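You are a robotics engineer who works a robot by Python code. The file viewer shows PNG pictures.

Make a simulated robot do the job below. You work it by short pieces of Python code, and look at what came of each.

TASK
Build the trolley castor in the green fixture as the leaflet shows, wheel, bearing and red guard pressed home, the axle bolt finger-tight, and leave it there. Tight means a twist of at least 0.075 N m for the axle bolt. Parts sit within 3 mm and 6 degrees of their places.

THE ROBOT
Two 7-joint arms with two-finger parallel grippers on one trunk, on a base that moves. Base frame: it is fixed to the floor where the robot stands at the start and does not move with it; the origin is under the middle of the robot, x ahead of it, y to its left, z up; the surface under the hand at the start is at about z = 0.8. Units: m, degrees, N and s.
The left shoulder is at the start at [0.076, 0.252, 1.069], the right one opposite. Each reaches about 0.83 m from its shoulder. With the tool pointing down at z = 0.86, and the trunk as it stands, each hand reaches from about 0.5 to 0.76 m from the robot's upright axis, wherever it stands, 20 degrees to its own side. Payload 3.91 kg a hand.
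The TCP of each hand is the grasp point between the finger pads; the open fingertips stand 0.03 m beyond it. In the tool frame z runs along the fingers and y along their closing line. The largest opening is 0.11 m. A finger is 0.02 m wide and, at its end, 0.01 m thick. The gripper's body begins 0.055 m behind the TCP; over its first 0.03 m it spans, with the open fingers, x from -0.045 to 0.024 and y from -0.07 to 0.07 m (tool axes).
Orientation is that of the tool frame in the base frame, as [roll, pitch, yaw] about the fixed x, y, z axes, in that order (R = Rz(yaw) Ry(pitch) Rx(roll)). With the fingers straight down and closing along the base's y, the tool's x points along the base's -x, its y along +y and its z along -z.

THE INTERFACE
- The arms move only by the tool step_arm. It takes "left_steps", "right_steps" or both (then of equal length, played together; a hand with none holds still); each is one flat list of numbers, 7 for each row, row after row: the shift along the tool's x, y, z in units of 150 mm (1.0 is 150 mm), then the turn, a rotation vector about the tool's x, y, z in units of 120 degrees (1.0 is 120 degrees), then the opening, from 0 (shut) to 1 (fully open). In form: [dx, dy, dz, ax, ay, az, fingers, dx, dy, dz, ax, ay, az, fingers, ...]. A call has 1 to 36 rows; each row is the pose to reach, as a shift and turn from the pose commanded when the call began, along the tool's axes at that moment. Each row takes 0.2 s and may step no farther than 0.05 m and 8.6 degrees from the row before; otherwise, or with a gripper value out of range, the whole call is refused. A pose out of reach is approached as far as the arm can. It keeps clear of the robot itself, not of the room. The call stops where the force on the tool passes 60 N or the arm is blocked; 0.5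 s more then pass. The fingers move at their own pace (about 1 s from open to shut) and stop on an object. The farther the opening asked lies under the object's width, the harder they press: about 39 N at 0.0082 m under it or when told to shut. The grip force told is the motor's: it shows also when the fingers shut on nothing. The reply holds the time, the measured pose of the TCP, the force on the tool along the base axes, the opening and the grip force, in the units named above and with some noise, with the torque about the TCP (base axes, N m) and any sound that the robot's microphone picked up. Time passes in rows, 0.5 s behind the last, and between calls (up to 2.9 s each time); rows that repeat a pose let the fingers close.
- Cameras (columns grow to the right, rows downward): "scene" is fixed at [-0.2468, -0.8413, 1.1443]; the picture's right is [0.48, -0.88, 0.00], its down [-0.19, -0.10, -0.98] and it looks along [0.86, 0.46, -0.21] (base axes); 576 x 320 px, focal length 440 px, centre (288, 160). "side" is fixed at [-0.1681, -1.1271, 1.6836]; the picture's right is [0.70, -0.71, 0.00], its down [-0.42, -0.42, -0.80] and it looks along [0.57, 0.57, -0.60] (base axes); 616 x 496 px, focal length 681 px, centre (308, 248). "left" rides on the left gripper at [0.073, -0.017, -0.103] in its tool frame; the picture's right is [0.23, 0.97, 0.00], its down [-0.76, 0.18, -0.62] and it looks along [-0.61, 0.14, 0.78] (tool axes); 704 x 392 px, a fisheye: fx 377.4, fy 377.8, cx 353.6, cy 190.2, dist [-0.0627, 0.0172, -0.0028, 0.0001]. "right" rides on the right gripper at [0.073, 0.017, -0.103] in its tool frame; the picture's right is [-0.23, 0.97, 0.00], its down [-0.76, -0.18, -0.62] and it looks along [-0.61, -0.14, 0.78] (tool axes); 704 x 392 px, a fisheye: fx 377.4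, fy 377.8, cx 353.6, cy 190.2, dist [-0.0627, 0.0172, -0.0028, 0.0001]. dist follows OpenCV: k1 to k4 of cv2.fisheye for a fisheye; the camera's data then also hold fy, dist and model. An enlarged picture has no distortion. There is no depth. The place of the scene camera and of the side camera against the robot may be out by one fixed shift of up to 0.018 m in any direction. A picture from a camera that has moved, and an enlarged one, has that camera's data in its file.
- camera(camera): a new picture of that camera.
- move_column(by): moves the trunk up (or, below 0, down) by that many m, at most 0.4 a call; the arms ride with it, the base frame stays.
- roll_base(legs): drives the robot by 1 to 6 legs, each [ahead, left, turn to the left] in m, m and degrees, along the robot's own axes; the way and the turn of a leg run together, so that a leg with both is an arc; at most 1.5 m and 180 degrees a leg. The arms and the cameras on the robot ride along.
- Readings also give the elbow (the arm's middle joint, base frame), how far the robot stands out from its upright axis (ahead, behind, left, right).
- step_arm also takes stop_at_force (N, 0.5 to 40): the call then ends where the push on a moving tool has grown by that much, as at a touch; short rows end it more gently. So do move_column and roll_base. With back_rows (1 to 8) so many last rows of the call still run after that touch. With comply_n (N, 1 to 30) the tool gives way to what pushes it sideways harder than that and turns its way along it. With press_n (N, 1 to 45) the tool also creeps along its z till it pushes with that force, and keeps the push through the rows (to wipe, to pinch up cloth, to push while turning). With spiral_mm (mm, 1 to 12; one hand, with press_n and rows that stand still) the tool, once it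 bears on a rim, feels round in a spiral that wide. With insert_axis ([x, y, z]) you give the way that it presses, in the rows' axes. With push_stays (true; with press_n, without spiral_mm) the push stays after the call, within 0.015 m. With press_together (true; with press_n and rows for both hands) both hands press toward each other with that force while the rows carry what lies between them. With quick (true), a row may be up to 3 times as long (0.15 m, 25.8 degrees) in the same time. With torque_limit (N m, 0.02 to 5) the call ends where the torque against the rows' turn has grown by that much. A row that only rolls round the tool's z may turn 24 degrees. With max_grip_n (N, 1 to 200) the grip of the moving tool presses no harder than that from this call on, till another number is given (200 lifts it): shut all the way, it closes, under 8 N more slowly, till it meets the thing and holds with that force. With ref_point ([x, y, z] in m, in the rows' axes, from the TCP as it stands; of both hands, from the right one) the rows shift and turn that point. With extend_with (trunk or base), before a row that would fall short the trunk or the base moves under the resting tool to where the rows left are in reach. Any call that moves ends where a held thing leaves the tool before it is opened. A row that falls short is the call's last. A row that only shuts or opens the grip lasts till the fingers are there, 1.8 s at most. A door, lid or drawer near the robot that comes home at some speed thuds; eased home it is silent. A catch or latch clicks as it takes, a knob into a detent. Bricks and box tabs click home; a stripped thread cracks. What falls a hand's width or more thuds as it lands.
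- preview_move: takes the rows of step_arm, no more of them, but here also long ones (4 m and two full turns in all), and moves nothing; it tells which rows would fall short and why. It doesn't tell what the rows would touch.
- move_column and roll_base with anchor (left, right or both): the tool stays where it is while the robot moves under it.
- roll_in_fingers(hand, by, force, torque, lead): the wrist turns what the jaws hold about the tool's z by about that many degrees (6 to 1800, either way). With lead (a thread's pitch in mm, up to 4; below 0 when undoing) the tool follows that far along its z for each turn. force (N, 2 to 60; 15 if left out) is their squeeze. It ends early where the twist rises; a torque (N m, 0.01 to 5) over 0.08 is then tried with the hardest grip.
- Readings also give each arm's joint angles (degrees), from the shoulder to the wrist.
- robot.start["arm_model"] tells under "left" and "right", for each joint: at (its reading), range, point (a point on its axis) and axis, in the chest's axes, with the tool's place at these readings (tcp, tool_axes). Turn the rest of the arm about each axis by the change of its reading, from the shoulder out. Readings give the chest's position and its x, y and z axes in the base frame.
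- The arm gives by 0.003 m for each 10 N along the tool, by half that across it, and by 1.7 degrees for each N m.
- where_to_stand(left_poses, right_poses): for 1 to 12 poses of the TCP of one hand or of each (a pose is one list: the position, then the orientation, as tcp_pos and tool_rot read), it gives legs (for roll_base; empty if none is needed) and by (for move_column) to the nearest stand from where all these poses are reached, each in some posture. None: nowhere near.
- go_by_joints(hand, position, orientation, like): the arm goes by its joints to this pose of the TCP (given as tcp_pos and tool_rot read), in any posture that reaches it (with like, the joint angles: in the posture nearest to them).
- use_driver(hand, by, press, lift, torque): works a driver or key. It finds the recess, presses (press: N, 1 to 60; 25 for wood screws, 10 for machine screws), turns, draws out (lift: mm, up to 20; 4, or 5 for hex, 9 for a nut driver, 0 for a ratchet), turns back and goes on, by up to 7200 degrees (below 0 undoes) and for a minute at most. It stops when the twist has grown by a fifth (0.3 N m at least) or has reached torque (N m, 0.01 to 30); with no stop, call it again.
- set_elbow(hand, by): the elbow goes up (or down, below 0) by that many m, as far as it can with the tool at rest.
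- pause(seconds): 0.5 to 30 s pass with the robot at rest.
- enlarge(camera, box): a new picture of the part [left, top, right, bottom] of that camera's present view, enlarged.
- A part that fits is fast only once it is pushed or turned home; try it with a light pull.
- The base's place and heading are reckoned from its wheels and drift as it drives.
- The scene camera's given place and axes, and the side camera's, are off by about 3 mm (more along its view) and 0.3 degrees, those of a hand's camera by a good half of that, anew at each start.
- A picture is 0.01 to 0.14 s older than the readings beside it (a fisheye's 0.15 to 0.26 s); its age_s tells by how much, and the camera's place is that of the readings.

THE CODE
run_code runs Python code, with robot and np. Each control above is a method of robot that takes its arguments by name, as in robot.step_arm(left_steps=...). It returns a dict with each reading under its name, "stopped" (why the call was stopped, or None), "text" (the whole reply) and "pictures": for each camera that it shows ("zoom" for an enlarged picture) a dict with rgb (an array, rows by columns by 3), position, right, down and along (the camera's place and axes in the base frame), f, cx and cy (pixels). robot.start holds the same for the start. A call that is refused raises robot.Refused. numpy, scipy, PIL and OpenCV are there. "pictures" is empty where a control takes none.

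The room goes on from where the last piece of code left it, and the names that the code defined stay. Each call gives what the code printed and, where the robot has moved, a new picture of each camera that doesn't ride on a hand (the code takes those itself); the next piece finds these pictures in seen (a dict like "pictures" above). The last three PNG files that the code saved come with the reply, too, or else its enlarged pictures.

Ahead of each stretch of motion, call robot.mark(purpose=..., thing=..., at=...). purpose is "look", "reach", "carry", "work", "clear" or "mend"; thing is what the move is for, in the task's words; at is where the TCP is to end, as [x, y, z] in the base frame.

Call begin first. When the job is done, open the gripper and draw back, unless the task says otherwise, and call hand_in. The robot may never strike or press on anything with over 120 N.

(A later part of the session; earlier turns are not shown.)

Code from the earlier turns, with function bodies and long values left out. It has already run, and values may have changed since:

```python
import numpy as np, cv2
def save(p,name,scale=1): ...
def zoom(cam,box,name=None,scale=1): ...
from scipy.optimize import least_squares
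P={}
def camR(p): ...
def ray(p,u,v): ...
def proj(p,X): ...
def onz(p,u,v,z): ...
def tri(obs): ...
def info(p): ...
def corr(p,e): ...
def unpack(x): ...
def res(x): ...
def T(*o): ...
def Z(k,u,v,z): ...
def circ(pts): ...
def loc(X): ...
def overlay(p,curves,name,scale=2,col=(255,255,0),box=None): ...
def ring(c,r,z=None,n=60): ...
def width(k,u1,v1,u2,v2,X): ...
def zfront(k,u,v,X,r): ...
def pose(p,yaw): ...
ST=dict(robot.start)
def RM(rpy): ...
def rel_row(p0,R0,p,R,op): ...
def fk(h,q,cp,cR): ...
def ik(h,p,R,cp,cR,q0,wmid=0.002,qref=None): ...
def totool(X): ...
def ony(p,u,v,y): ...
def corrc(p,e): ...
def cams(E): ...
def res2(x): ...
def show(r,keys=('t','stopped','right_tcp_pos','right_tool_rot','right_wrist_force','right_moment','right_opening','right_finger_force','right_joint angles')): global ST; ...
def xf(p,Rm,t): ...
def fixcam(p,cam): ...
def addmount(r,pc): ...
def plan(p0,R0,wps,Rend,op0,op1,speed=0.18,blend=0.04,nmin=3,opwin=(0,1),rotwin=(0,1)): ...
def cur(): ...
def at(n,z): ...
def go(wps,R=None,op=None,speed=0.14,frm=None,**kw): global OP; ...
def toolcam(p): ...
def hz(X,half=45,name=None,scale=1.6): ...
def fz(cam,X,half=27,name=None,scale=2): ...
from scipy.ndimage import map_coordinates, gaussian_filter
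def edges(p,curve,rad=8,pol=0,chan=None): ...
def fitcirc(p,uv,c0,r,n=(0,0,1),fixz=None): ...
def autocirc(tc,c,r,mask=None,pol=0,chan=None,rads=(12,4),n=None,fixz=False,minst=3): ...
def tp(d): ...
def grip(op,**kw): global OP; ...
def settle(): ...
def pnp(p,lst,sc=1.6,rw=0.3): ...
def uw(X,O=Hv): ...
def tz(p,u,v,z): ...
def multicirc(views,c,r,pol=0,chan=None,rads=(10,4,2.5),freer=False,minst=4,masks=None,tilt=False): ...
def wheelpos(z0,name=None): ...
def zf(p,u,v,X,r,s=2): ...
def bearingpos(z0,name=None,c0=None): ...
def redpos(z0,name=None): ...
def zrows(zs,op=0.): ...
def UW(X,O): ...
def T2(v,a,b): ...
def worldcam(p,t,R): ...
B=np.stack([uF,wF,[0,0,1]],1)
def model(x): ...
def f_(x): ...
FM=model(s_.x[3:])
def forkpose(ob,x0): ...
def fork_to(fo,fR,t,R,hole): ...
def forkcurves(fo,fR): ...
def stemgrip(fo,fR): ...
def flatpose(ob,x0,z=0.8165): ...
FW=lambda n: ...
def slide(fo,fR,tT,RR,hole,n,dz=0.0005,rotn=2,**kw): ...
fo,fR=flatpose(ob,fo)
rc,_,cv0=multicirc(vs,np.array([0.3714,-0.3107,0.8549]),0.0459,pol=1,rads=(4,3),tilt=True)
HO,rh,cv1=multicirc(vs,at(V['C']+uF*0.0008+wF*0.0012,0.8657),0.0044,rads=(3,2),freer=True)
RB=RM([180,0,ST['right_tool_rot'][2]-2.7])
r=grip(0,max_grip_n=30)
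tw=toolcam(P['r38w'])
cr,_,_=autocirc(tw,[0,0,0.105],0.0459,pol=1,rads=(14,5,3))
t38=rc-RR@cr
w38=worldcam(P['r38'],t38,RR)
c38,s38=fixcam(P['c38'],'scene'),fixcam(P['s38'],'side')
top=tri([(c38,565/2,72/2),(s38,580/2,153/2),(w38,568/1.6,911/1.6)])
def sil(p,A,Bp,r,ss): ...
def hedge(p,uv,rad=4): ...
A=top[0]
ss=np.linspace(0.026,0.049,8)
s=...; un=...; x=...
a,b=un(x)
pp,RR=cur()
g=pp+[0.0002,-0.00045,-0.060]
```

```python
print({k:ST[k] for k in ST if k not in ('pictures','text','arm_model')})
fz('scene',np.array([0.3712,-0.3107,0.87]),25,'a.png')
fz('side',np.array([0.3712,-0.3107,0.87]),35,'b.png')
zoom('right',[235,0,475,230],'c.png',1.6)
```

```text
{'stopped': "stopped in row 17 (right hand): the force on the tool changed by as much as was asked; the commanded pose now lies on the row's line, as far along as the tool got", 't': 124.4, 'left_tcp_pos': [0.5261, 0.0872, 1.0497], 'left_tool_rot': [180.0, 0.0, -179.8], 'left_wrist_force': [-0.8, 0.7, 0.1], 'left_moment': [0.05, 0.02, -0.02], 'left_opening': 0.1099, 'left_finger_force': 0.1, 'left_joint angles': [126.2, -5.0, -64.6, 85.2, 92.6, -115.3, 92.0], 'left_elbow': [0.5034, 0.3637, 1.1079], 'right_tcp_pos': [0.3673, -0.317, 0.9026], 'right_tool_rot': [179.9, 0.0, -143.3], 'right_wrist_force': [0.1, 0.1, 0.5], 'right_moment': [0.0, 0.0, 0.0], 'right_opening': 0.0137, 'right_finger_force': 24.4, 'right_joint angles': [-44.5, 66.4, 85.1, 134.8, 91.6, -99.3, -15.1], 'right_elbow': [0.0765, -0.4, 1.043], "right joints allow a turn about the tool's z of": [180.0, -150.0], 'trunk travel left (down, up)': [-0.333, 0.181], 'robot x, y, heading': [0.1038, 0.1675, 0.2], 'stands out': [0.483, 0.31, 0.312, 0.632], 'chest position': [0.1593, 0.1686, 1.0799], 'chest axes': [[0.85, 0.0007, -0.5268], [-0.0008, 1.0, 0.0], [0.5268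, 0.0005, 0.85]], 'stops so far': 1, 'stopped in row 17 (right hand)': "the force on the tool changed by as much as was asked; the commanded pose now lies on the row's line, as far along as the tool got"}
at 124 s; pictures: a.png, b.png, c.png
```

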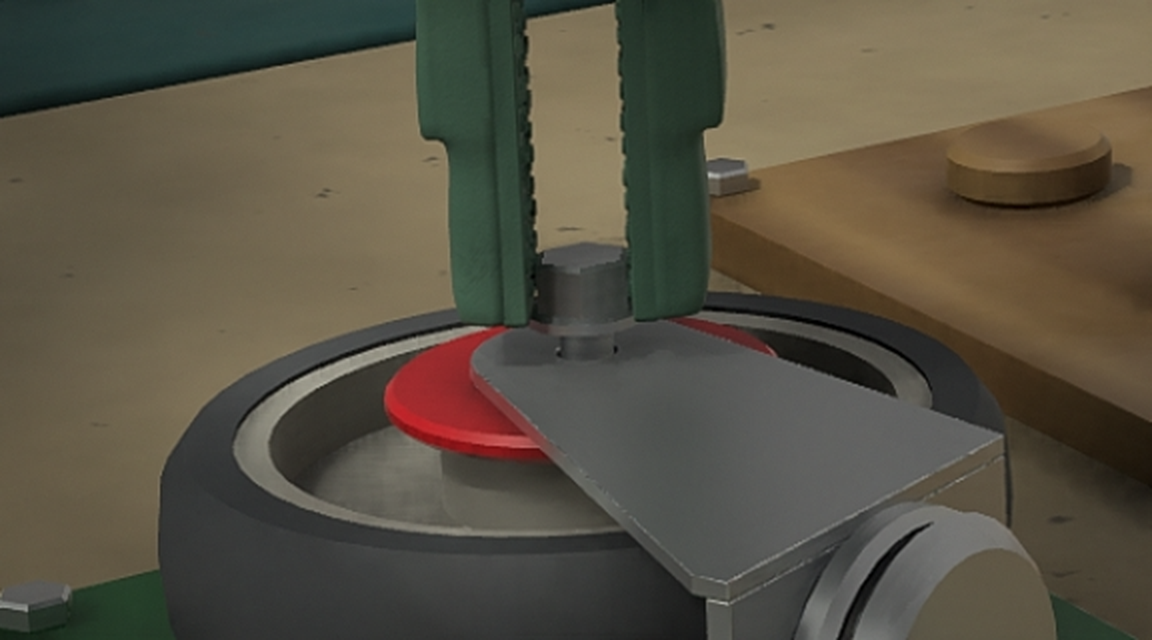

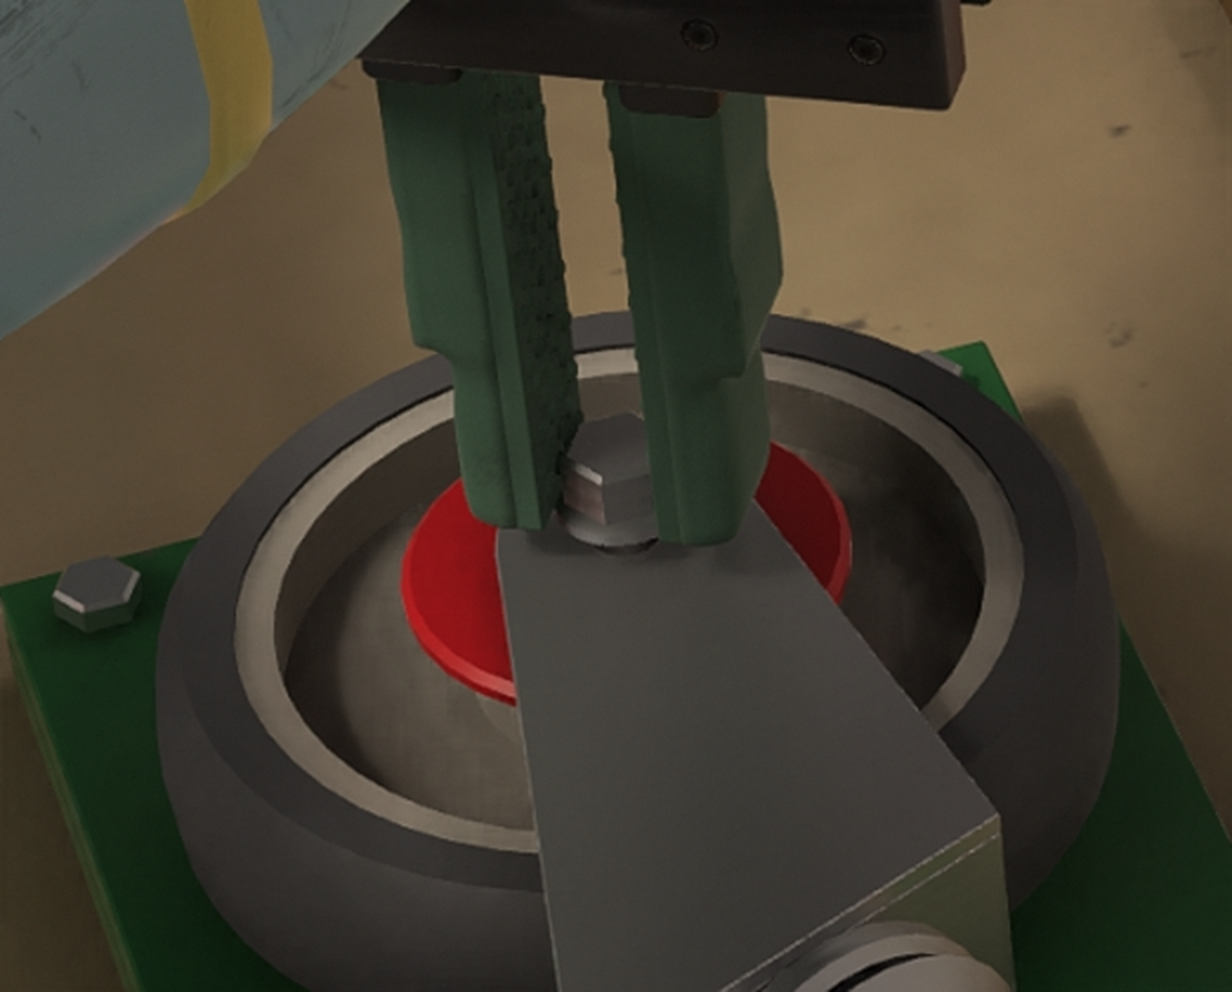

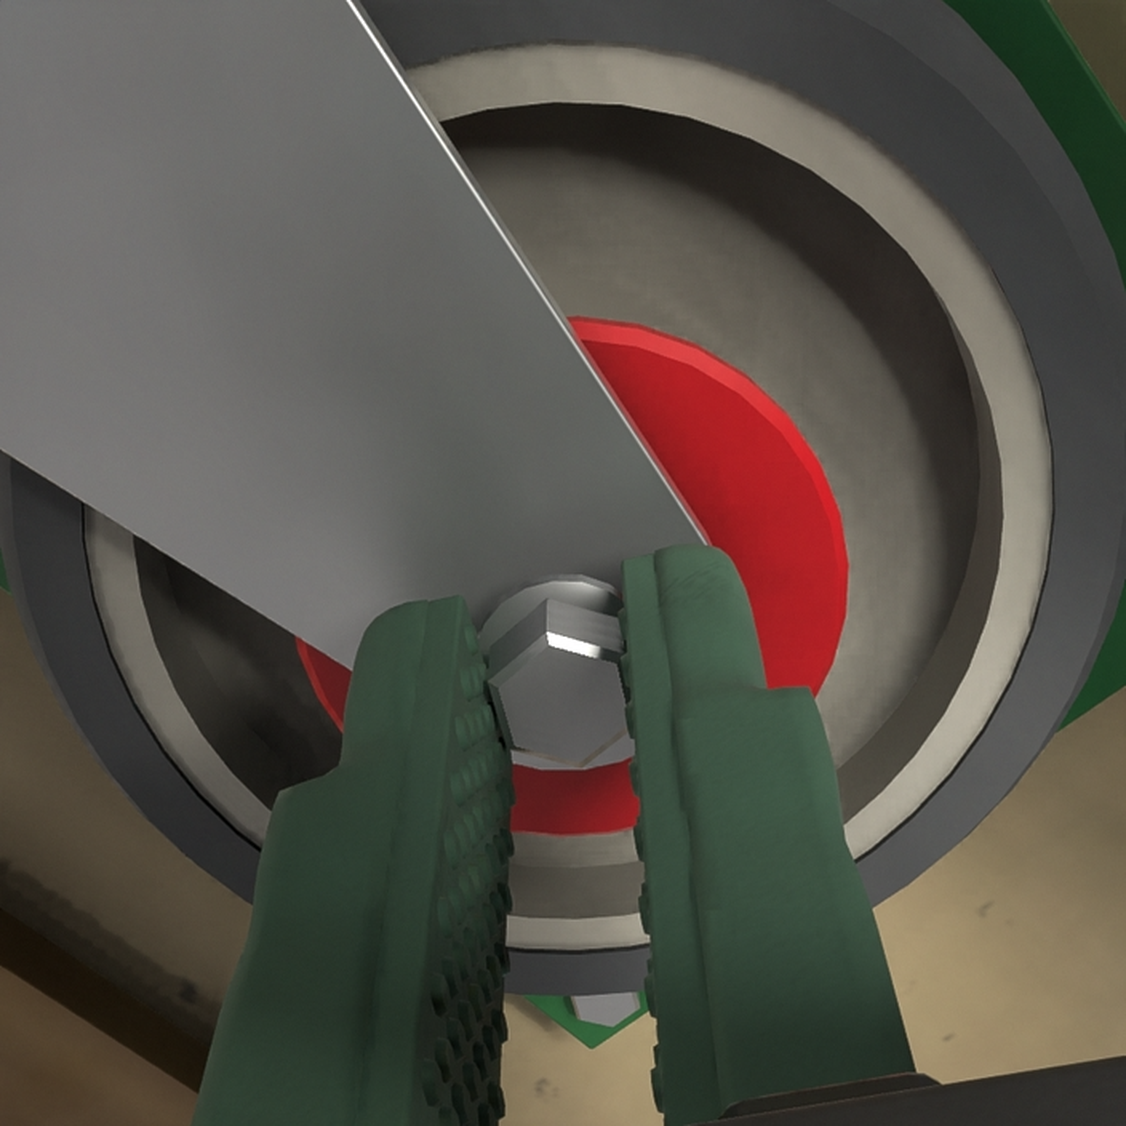

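```python
robot.mark(purpose='work',thing='axle bolt',at=[0.367,-0.317,0.897])
r=robot.roll_in_fingers(hand='right',by=720,lead=1.25,force=15,torque=0.12)
show(r); OP=ST['right_opening']/0.11
fz('scene',np.array([0.3712,-0.3107,0.87]),25,'a.png')
fz('side',np.array([0.3712,-0.3107,0.87]),35,'b.png')
zoom('right',[235,0,475,230],'c.png',1.6)
```

```text
t: 154.4 | right_tcp_pos: [0.3675, -0.3154, 0.8996] | right_tool_rot: [179.5, -0.2, -143.5] | right_wrist_force: [0.0, 0.5, -0.9] | right_mean force: [-0.13, -0.06, -0.04] | right_moment: [-0.02, -0.01, 0.0] | right_opening: 0.0228 | right_finger_force: 0.0 | right_joint angles: [-10.4, 61.6, 61.7, 134.8, 86.1, -115.7, -15.4] | right_elbow: [0.0981, -0.3904, 0.9621] | robot x, y, heading: [0.1039, 0.1675, 0.2] | chest position: [0.1593, 0.1685, 1.0799] | stops so far: 1 | fingers rolled: 720.0 | strokes: 6
at 154 s; pictures: scene, side, a.png, b.png, c.png
```

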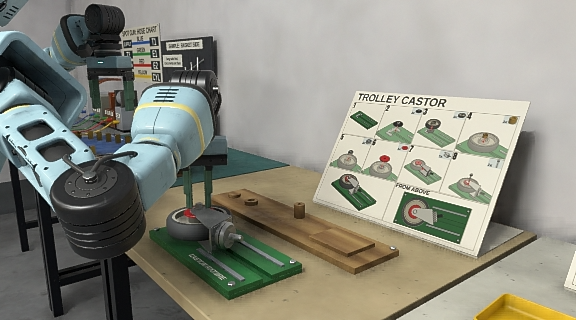

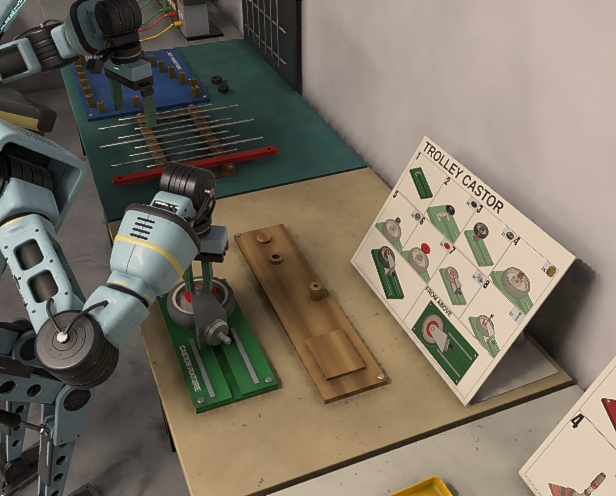

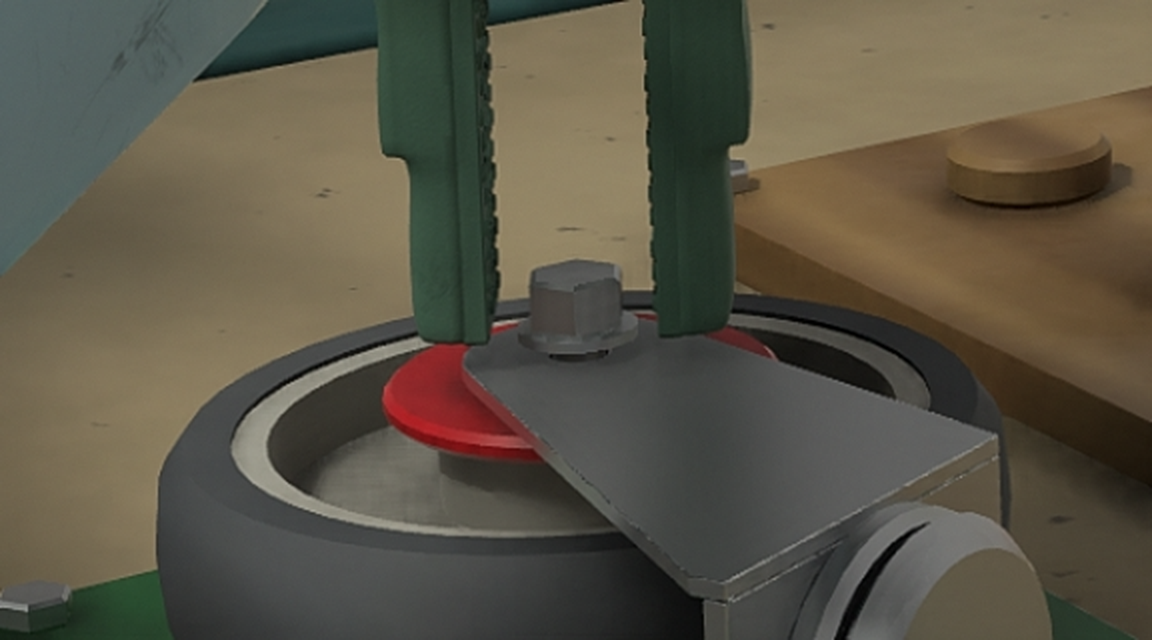

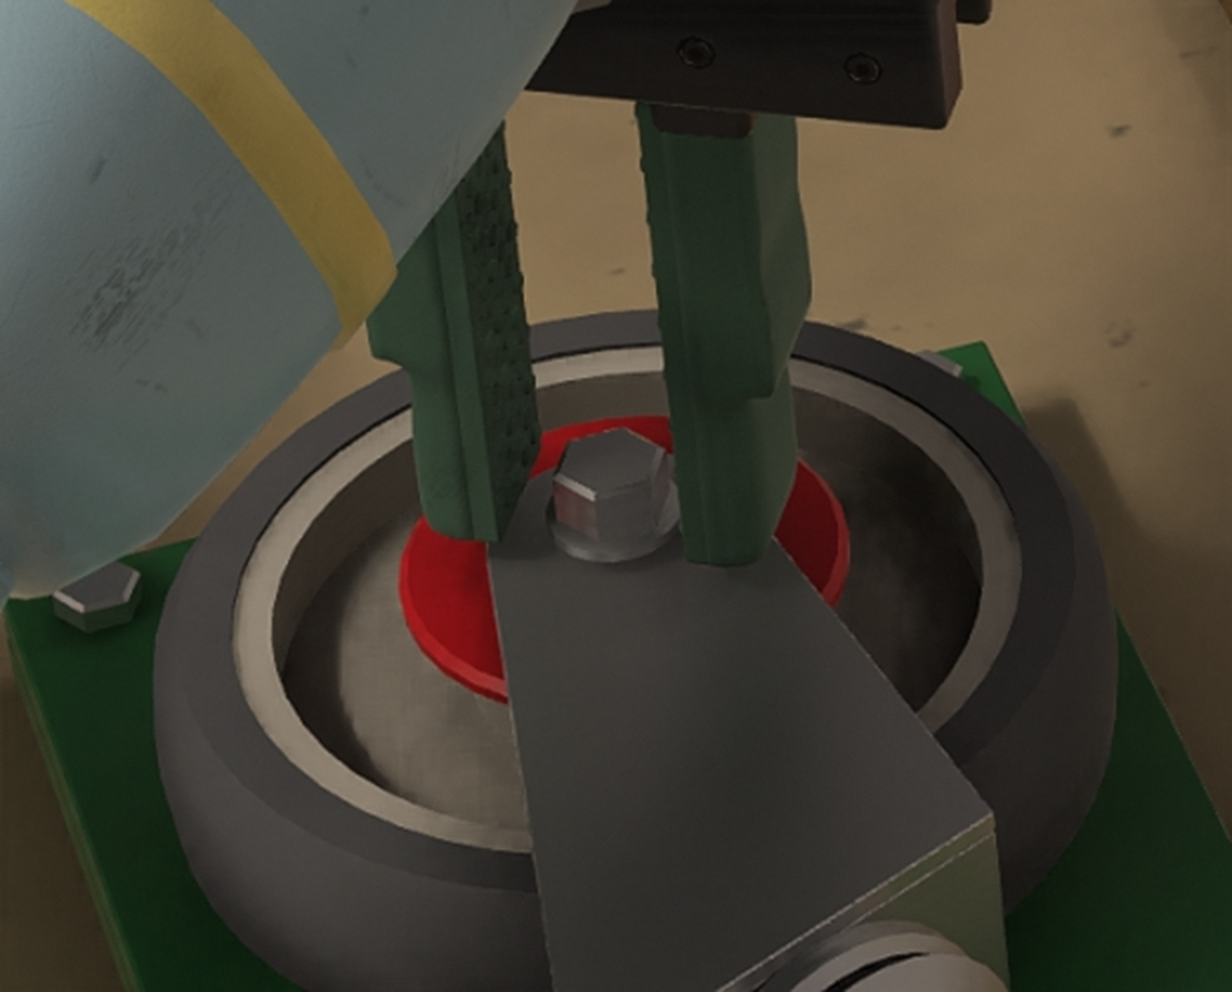

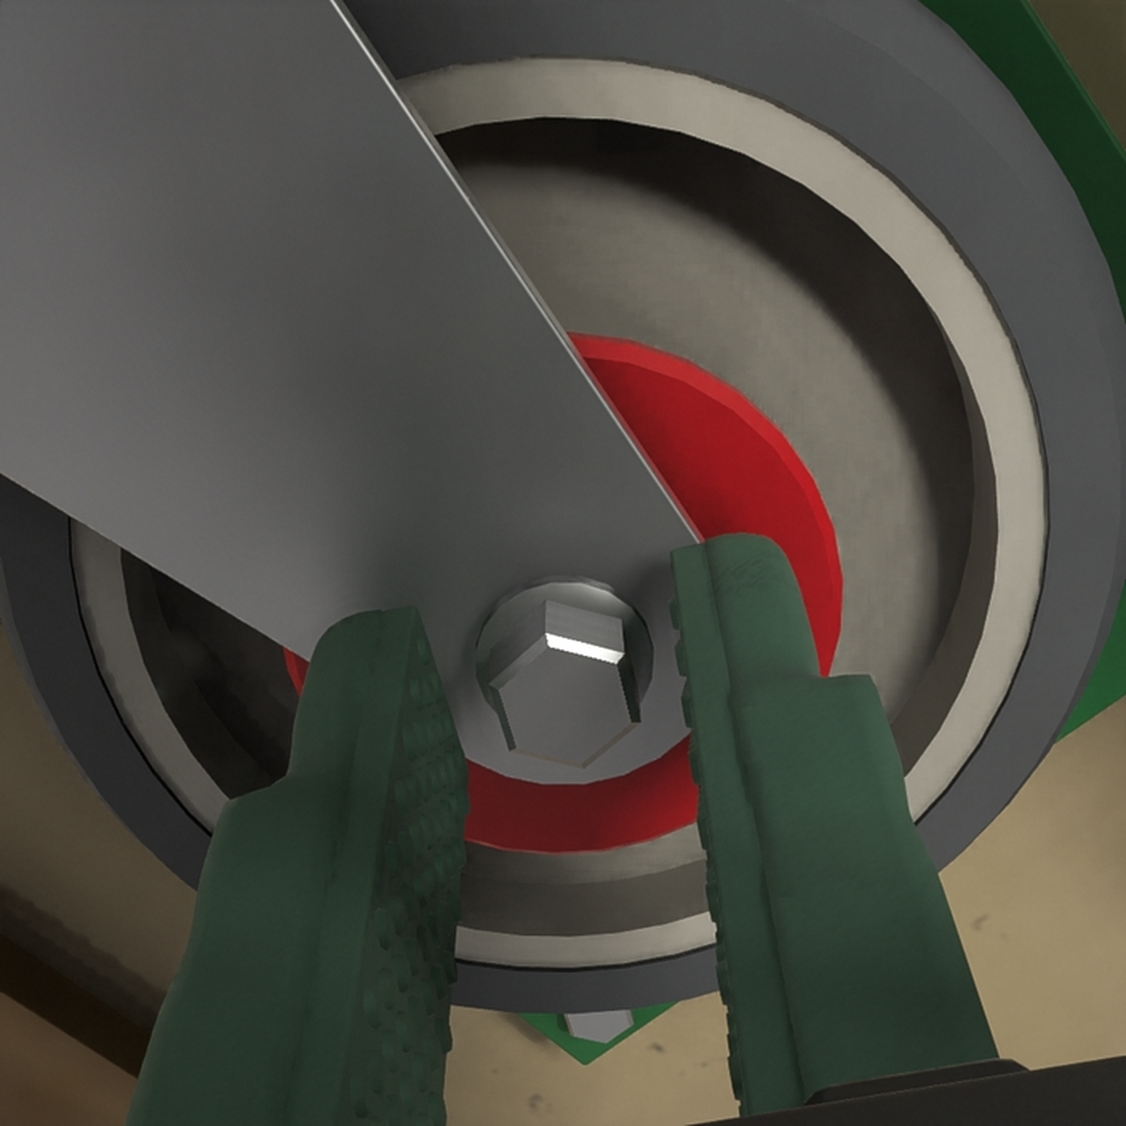

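```python
r=robot.roll_in_fingers(hand='right',by=1200,lead=1.25,force=15,torque=0.12)
show(r); OP=ST['right_opening']/0.11
fz('scene',np.array([0.3712,-0.3107,0.87]),25,'a.png')
fz('side',np.array([0.3712,-0.3107,0.87]),35,'b.png')
zoom('right',[235,0,475,230],'c.png',1.6)
```

```text
t: 194.5 | right_tcp_pos: [0.3678, -0.3162, 0.8974] | right_tool_rot: [179.4, 0.3, -108.3] | right_wrist_force: [-0.4, 0.3, -0.2] | right_mean force: [-0.41, 0.35, 0.02] | right_moment: [0.01, -0.03, -0.02] | right_opening: 0.0228 | right_finger_force: 0.0 | right_joint angles: [-13.5, 62.3, 63.0, 134.7, 86.3, -113.6, -50.5] | right_elbow: [0.0941, -0.3893, 0.9679] | robot x, y, heading: [0.1039, 0.1675, 0.2] | chest position: [0.1608, 0.1689, 1.0805] | stops so far: 1 | fingers rolled: 728.0 | strokes: 8 | stopped: the twist at the wrist rose to the torque asked for
at 195 s; pictures: scene, side, a.png, b.png, c.png
```

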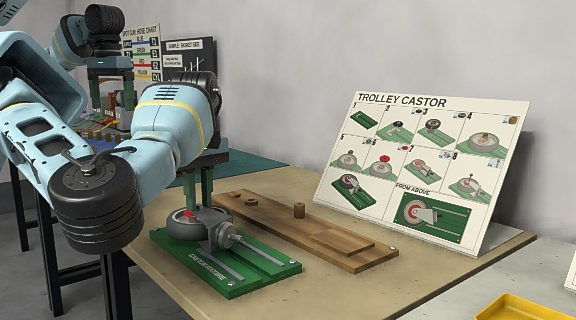

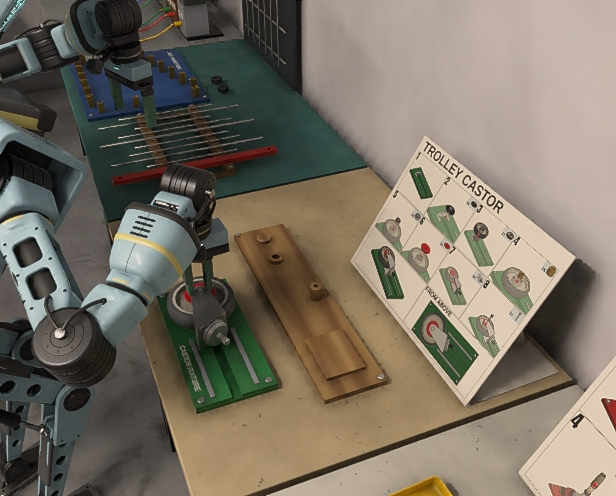

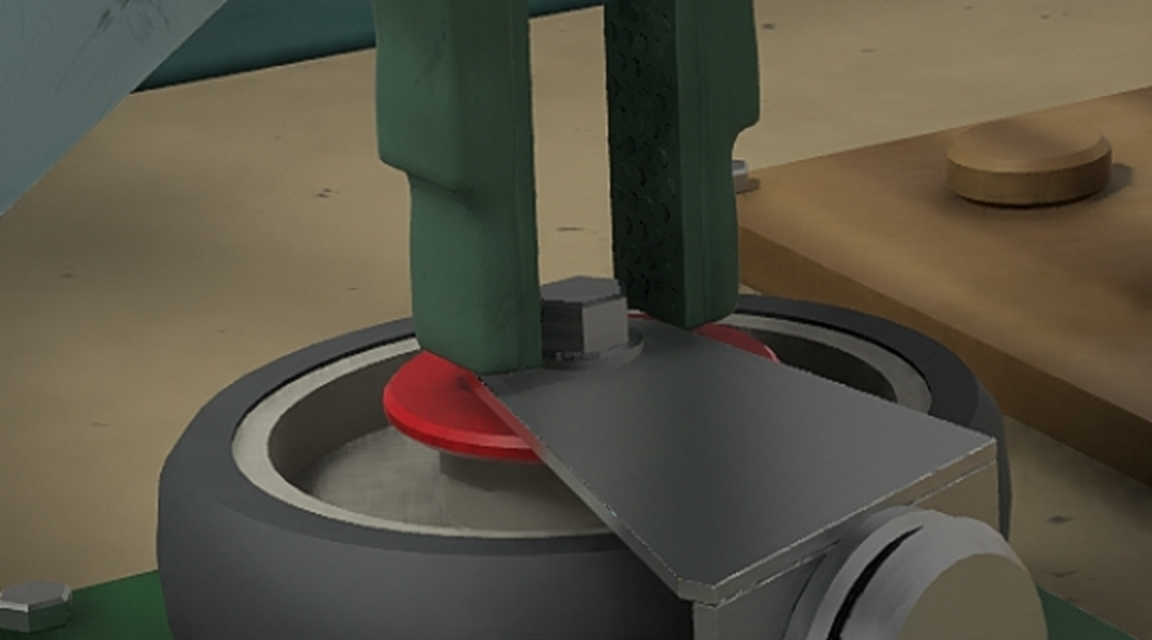

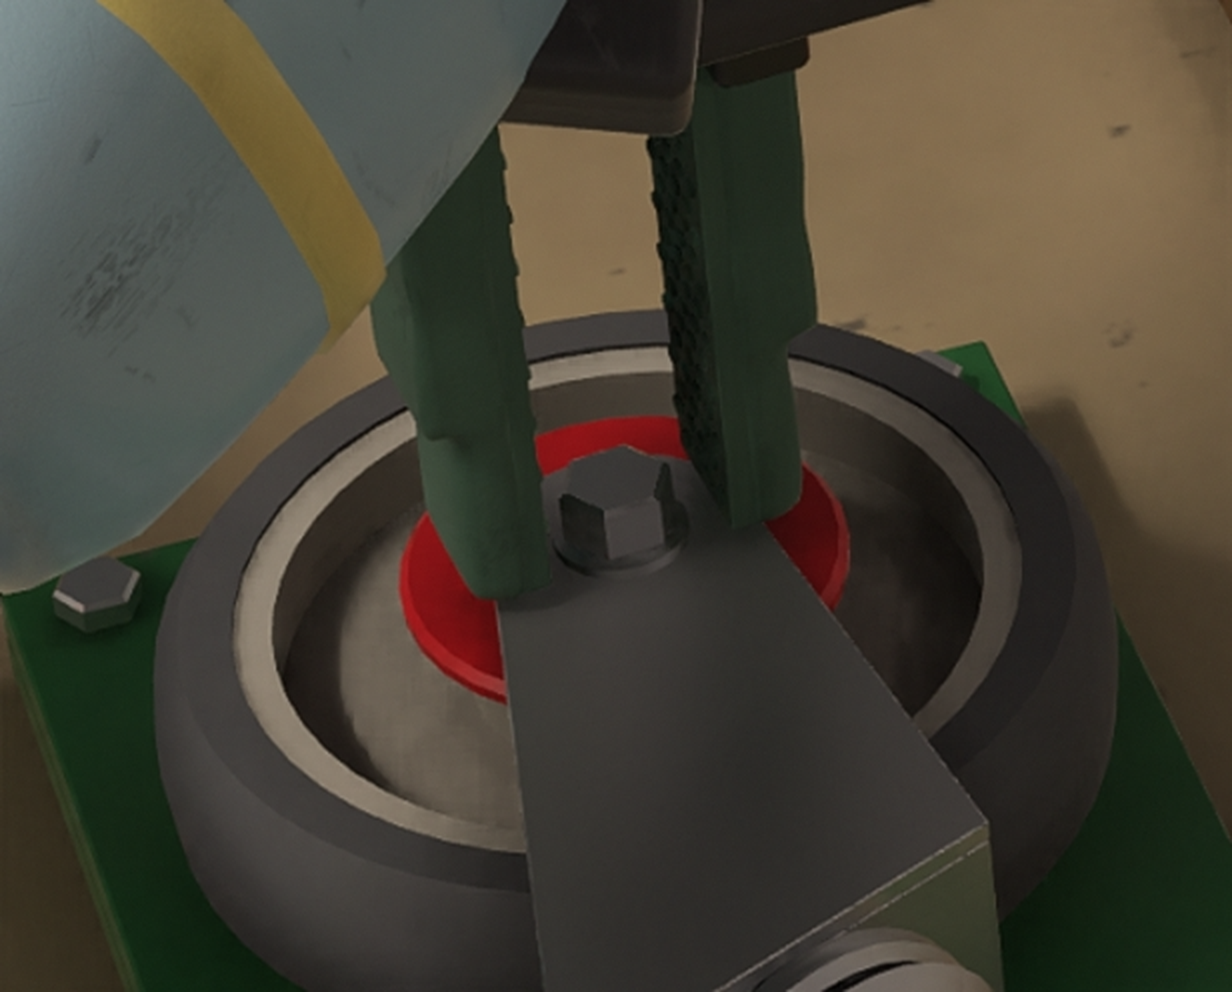

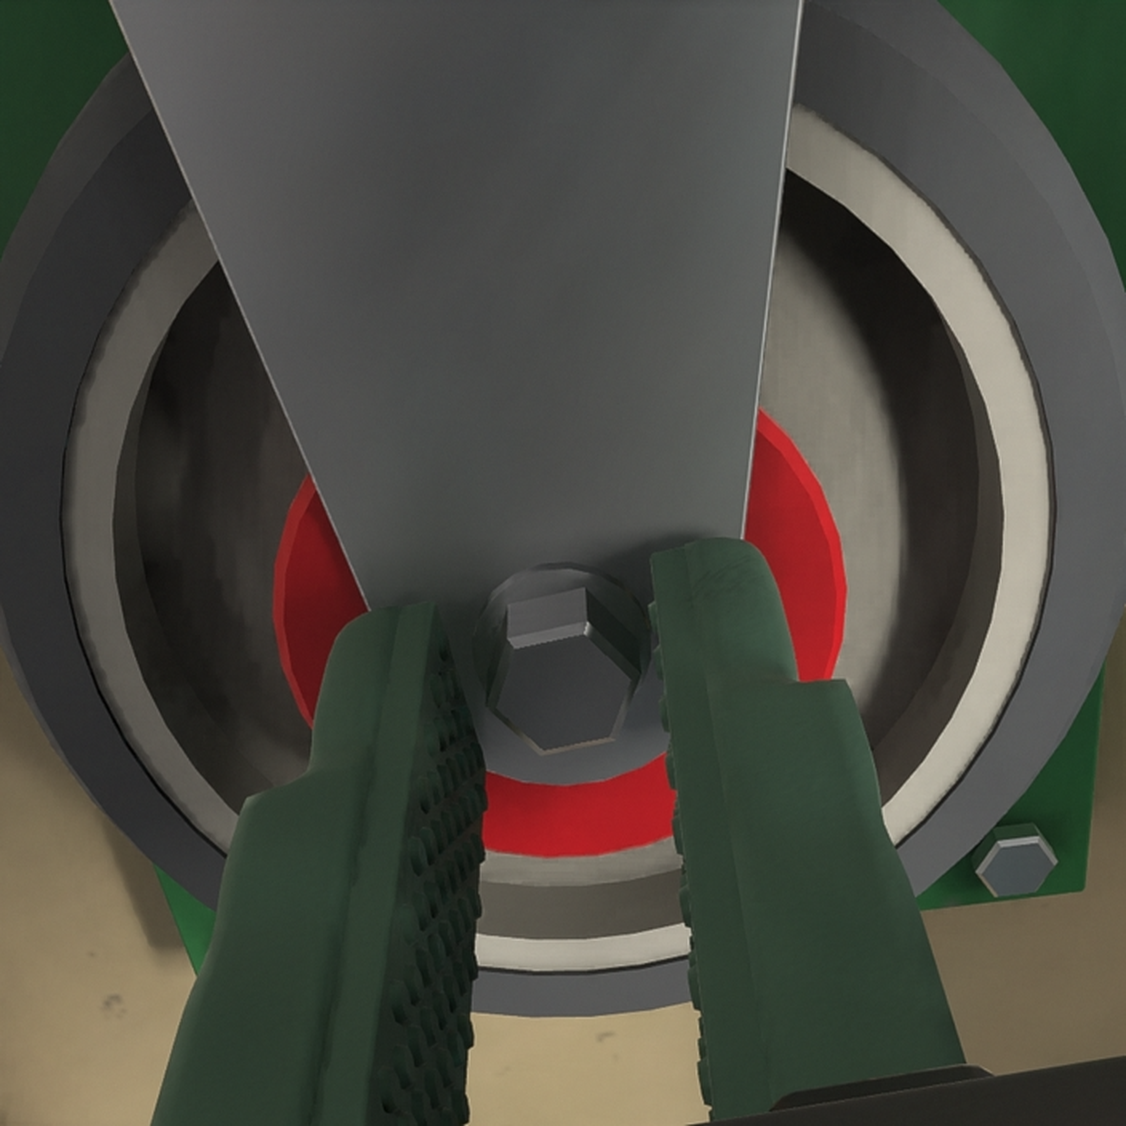

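```python
print(r['text'])
print(fo,fR)
zs=fz('scene',np.array([0.3712,-0.3107,0.868]),10,'a.png')
zd=fz('side',np.array([0.3712,-0.345,0.84]),60,'b.png')
zc=fz('scene',np.array([0.3712,-0.345,0.84]),45,'c.png')
```

```text
t: 194.5
left_tcp_pos: [0.5262, 0.0872, 1.0497]
left_tool_rot: [180.0, 0.0, -179.8]
left_wrist_force: [-0.8, 0.2, -0.2]
left_mean force: [0.14, 0.24, -0.11]
left_moment: [-0.01, 0.02, 0.04]
left_opening: 0.1099
left_finger_force: 0.0
left_joint angles: [126.1, -5.0, -64.7, 85.3, 92.6, -115.2, 91.9]
left_elbow: [0.5034, 0.3637, 1.1079]
right_tcp_pos: [0.3678, -0.3162, 0.8974]
right_tool_rot: [179.4, 0.3, -108.3]
right_wrist_force: [-0.4, 0.3, -0.2]
right_mean force: [-0.41, 0.35, 0.02]
right_moment: [0.01, -0.03, -0.02]
right_opening: 0.0228
right_finger_force: 0.0
right_joint angles: [-13.5, 62.3, 63.0, 134.7, 86.3, -113.6, -50.5]
right_elbow: [0.0941, -0.3893, 0.9679]
trunk travel left (down, up): [-0.334, 0.181]
robot x, y, heading: [0.1039, 0.1675, 0.2]
stands out: [0.483, 0.31, 0.312, 0.628]
chest position: [0.1608, 0.1689, 1.0805]
chest axes: [[0.8504, 0.0007, -0.5262], [-0.0008, 1.0, 0.0], [0.5262, 0.0004, 0.8504]]
stops so far: 1
fingers rolled: 728.0
strokes: 8
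stopped: the twist at the wrist rose to the torque asked for
[ 0.3712 -0.3099  0.8165] [[ 1.     -0.0037  0.    ]
 [ 0.0037  1.      0.    ]
 [ 0.      0.      1.    ]]
at 195 s; pictures: a.png, b.png, c.png
```

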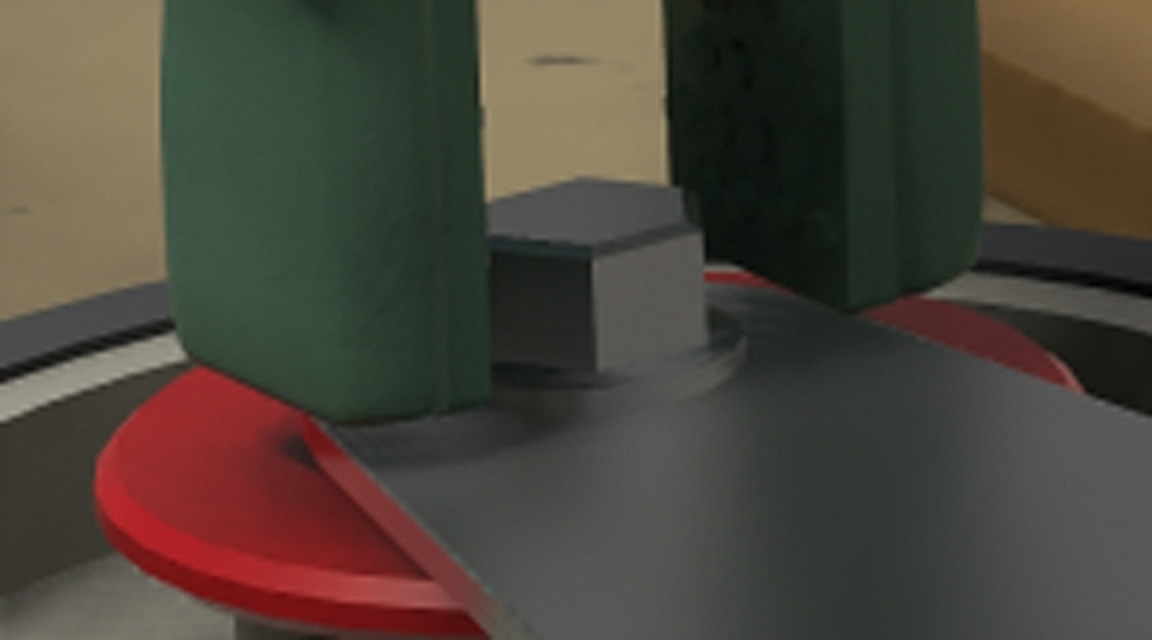

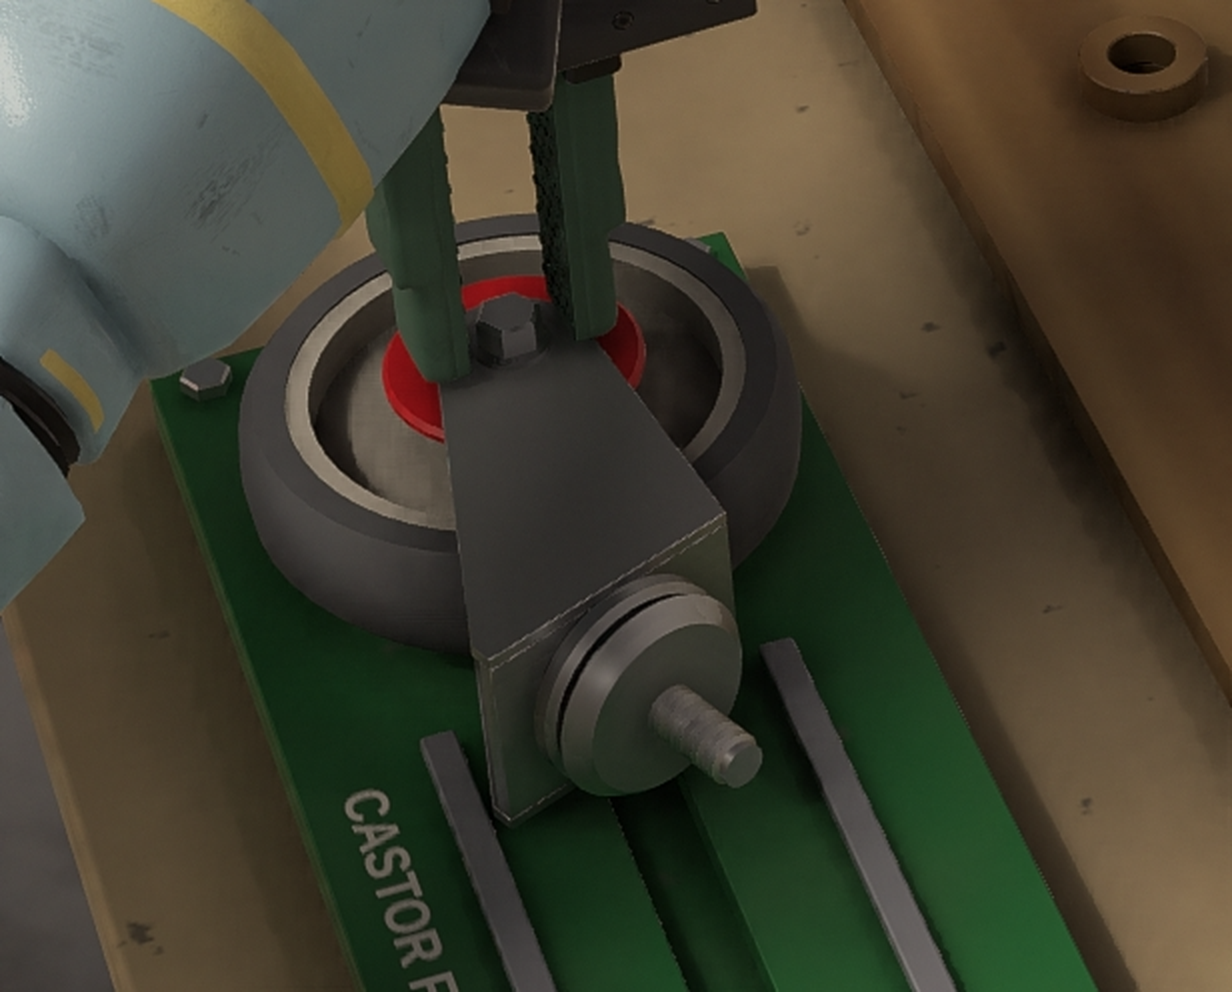

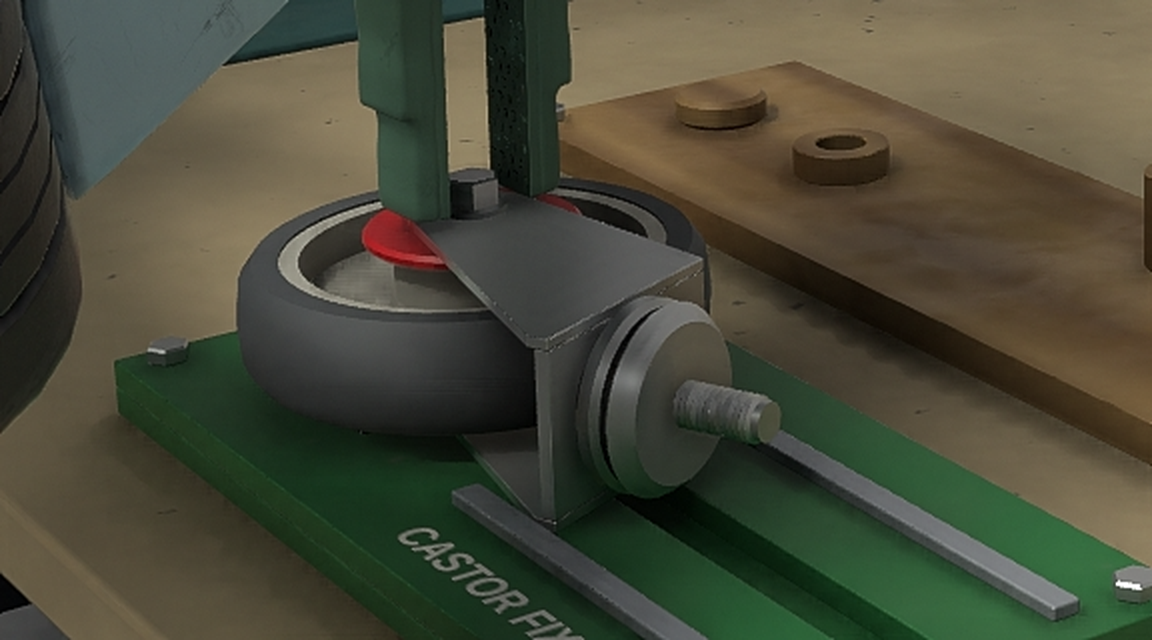

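```python
print({k:v.round(4) for k,v in FM.items()}); print(B.round(4))
cd=fixcam(zd,'side'); cc=fixcam(zc,'scene')
for n in FM:
    X=fo+fR@B@FM[n]; print(n,(proj(cd,X)[0]*2).round(0),(proj(cc,X)[0]*2).round(0))
fR2=RM([0,0,-1.7])
overlay(cd,forkcurves(fo,fR2),'a.png'); overlay(cc,forkcurves(fo,fR2),'b.png')
```

```text
{'hU': array([0.    , 0.    , 0.0492]), 'hL': array([0.    , 0.    , 0.0027]), 'c1': array([-0.07  ,  0.029 ,  0.0492]), 'c2': array([-0.0961, -0.0289,  0.0492]), 'c2l': array([-0.0961, -0.0289,  0.    ]), 'stem': array([-0.1208,  0.0168,  0.0246])}
[[ 0.3904  0.9206  0.    ]
 [ 0.9206 -0.3904  0.    ]
 [ 0.      0.      1.    ]]
hU [510. 342.] [471. 209.]
hL [530. 498.] [479. 373.]
c1 [728. 505.] [703. 255.]
c2 [497. 654.] [552. 336.]
c2l [520. 823.] [561. 528.]
stem [752. 758.] [774. 417.]
at 195 s; pictures: a.png, b.png
```

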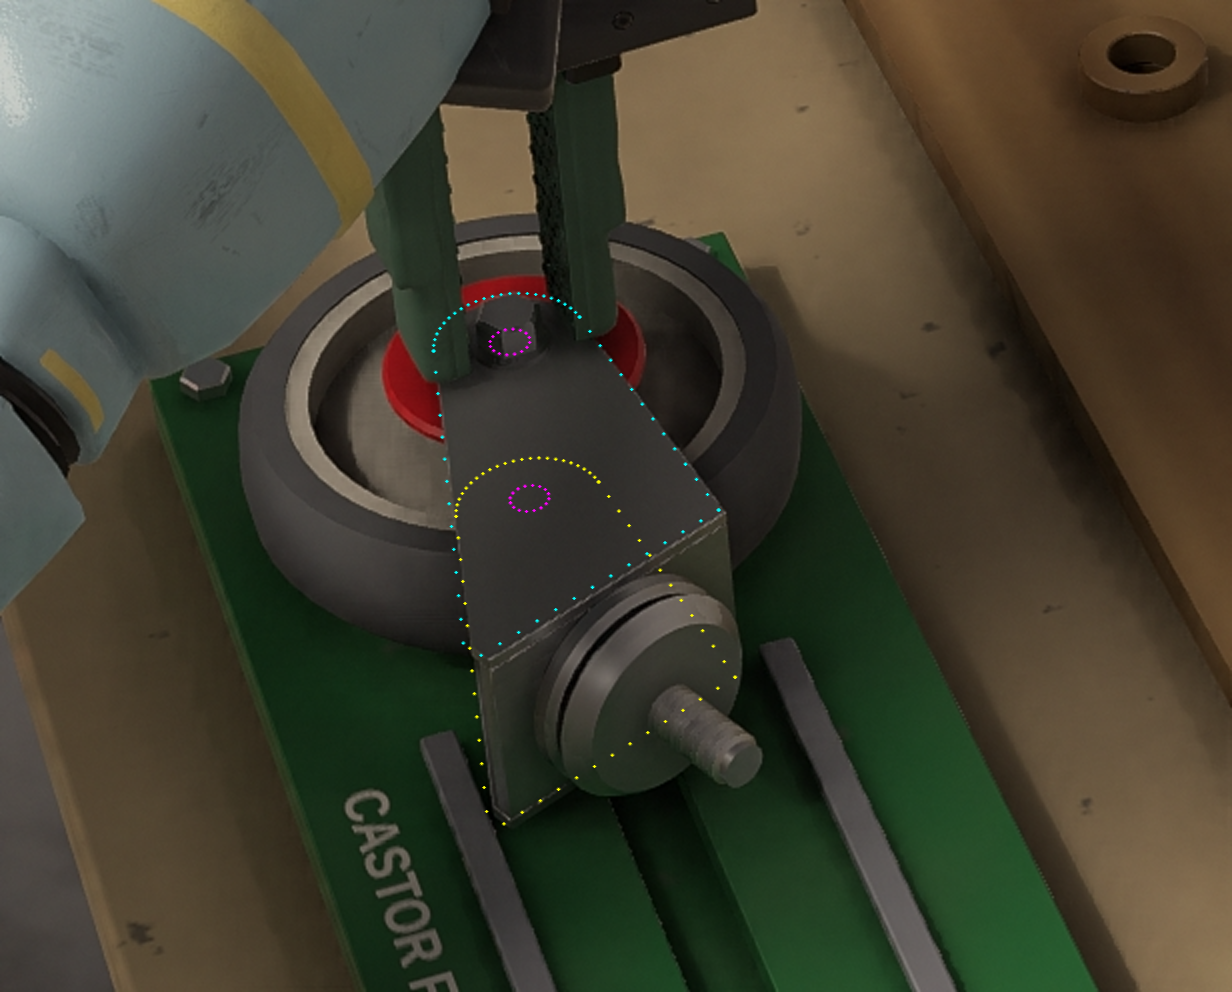

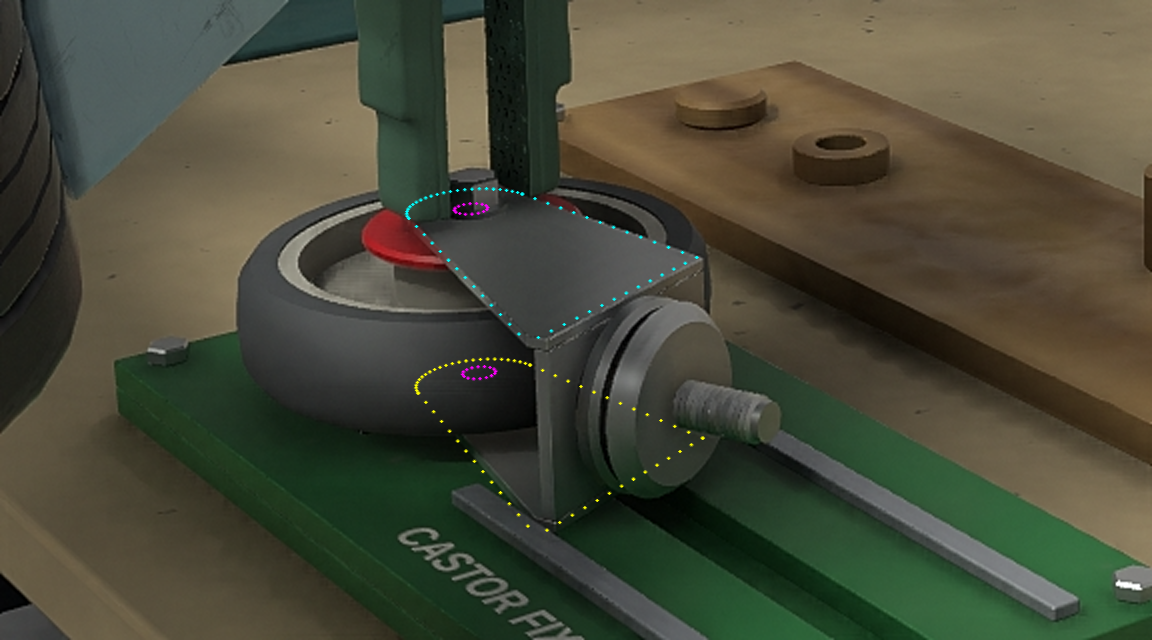

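```python
p,R=cur()
tgt=p+np.array([0,0,0.13])
rows=plan(p,R,[tgt],R,OP,0.08/0.11,speed=0.14,opwin=(0.2,1.0))
pv=robot.preview_move(right_steps=rows); print(pv['text'])
if 'short' not in pv['text'] or 'no row' in pv['text'].lower() or 'none' in pv['text'].lower():
    robot.mark(purpose='clear',thing='axle bolt',at=[float(x) for x in tgt.round(4)])
    go([tgt],op=0.08,opwin=(0.2,1.0))
    fz('scene',np.array([0.3712,-0.3107,0.85]),25,'a.png')
    fz('side',np.array([0.3712,-0.335,0.84]),50,'b.png')
    zoom('scene',[305,85,545,260],'c.png',2)
```

```text
every row is in reach
t: 196.0 | right_tcp_pos: [0.3687, -0.3146, 1.0294] | right_tool_rot: [179.6, 0.2, -108.3] | right_wrist_force: [0.2, 1.1, -0.4] | right_moment: [0.02, 0.02, 0.01] | right_opening: 0.0795 | right_finger_force: 0.0 | right_joint angles: [-54.1, 73.8, 117.3, 128.0, 110.0, -115.0, -45.5] | right_elbow: [0.11, -0.4091, 1.0771] | right joints allow a turn about the tool's z of: [220.0, -120.0] | robot x, y, heading: [0.1039, 0.1675, 0.2] | chest position: [0.1608, 0.169, 1.0805] | stops so far: 1
at 196 s; pictures: scene, side, a.png, b.png, c.png
```

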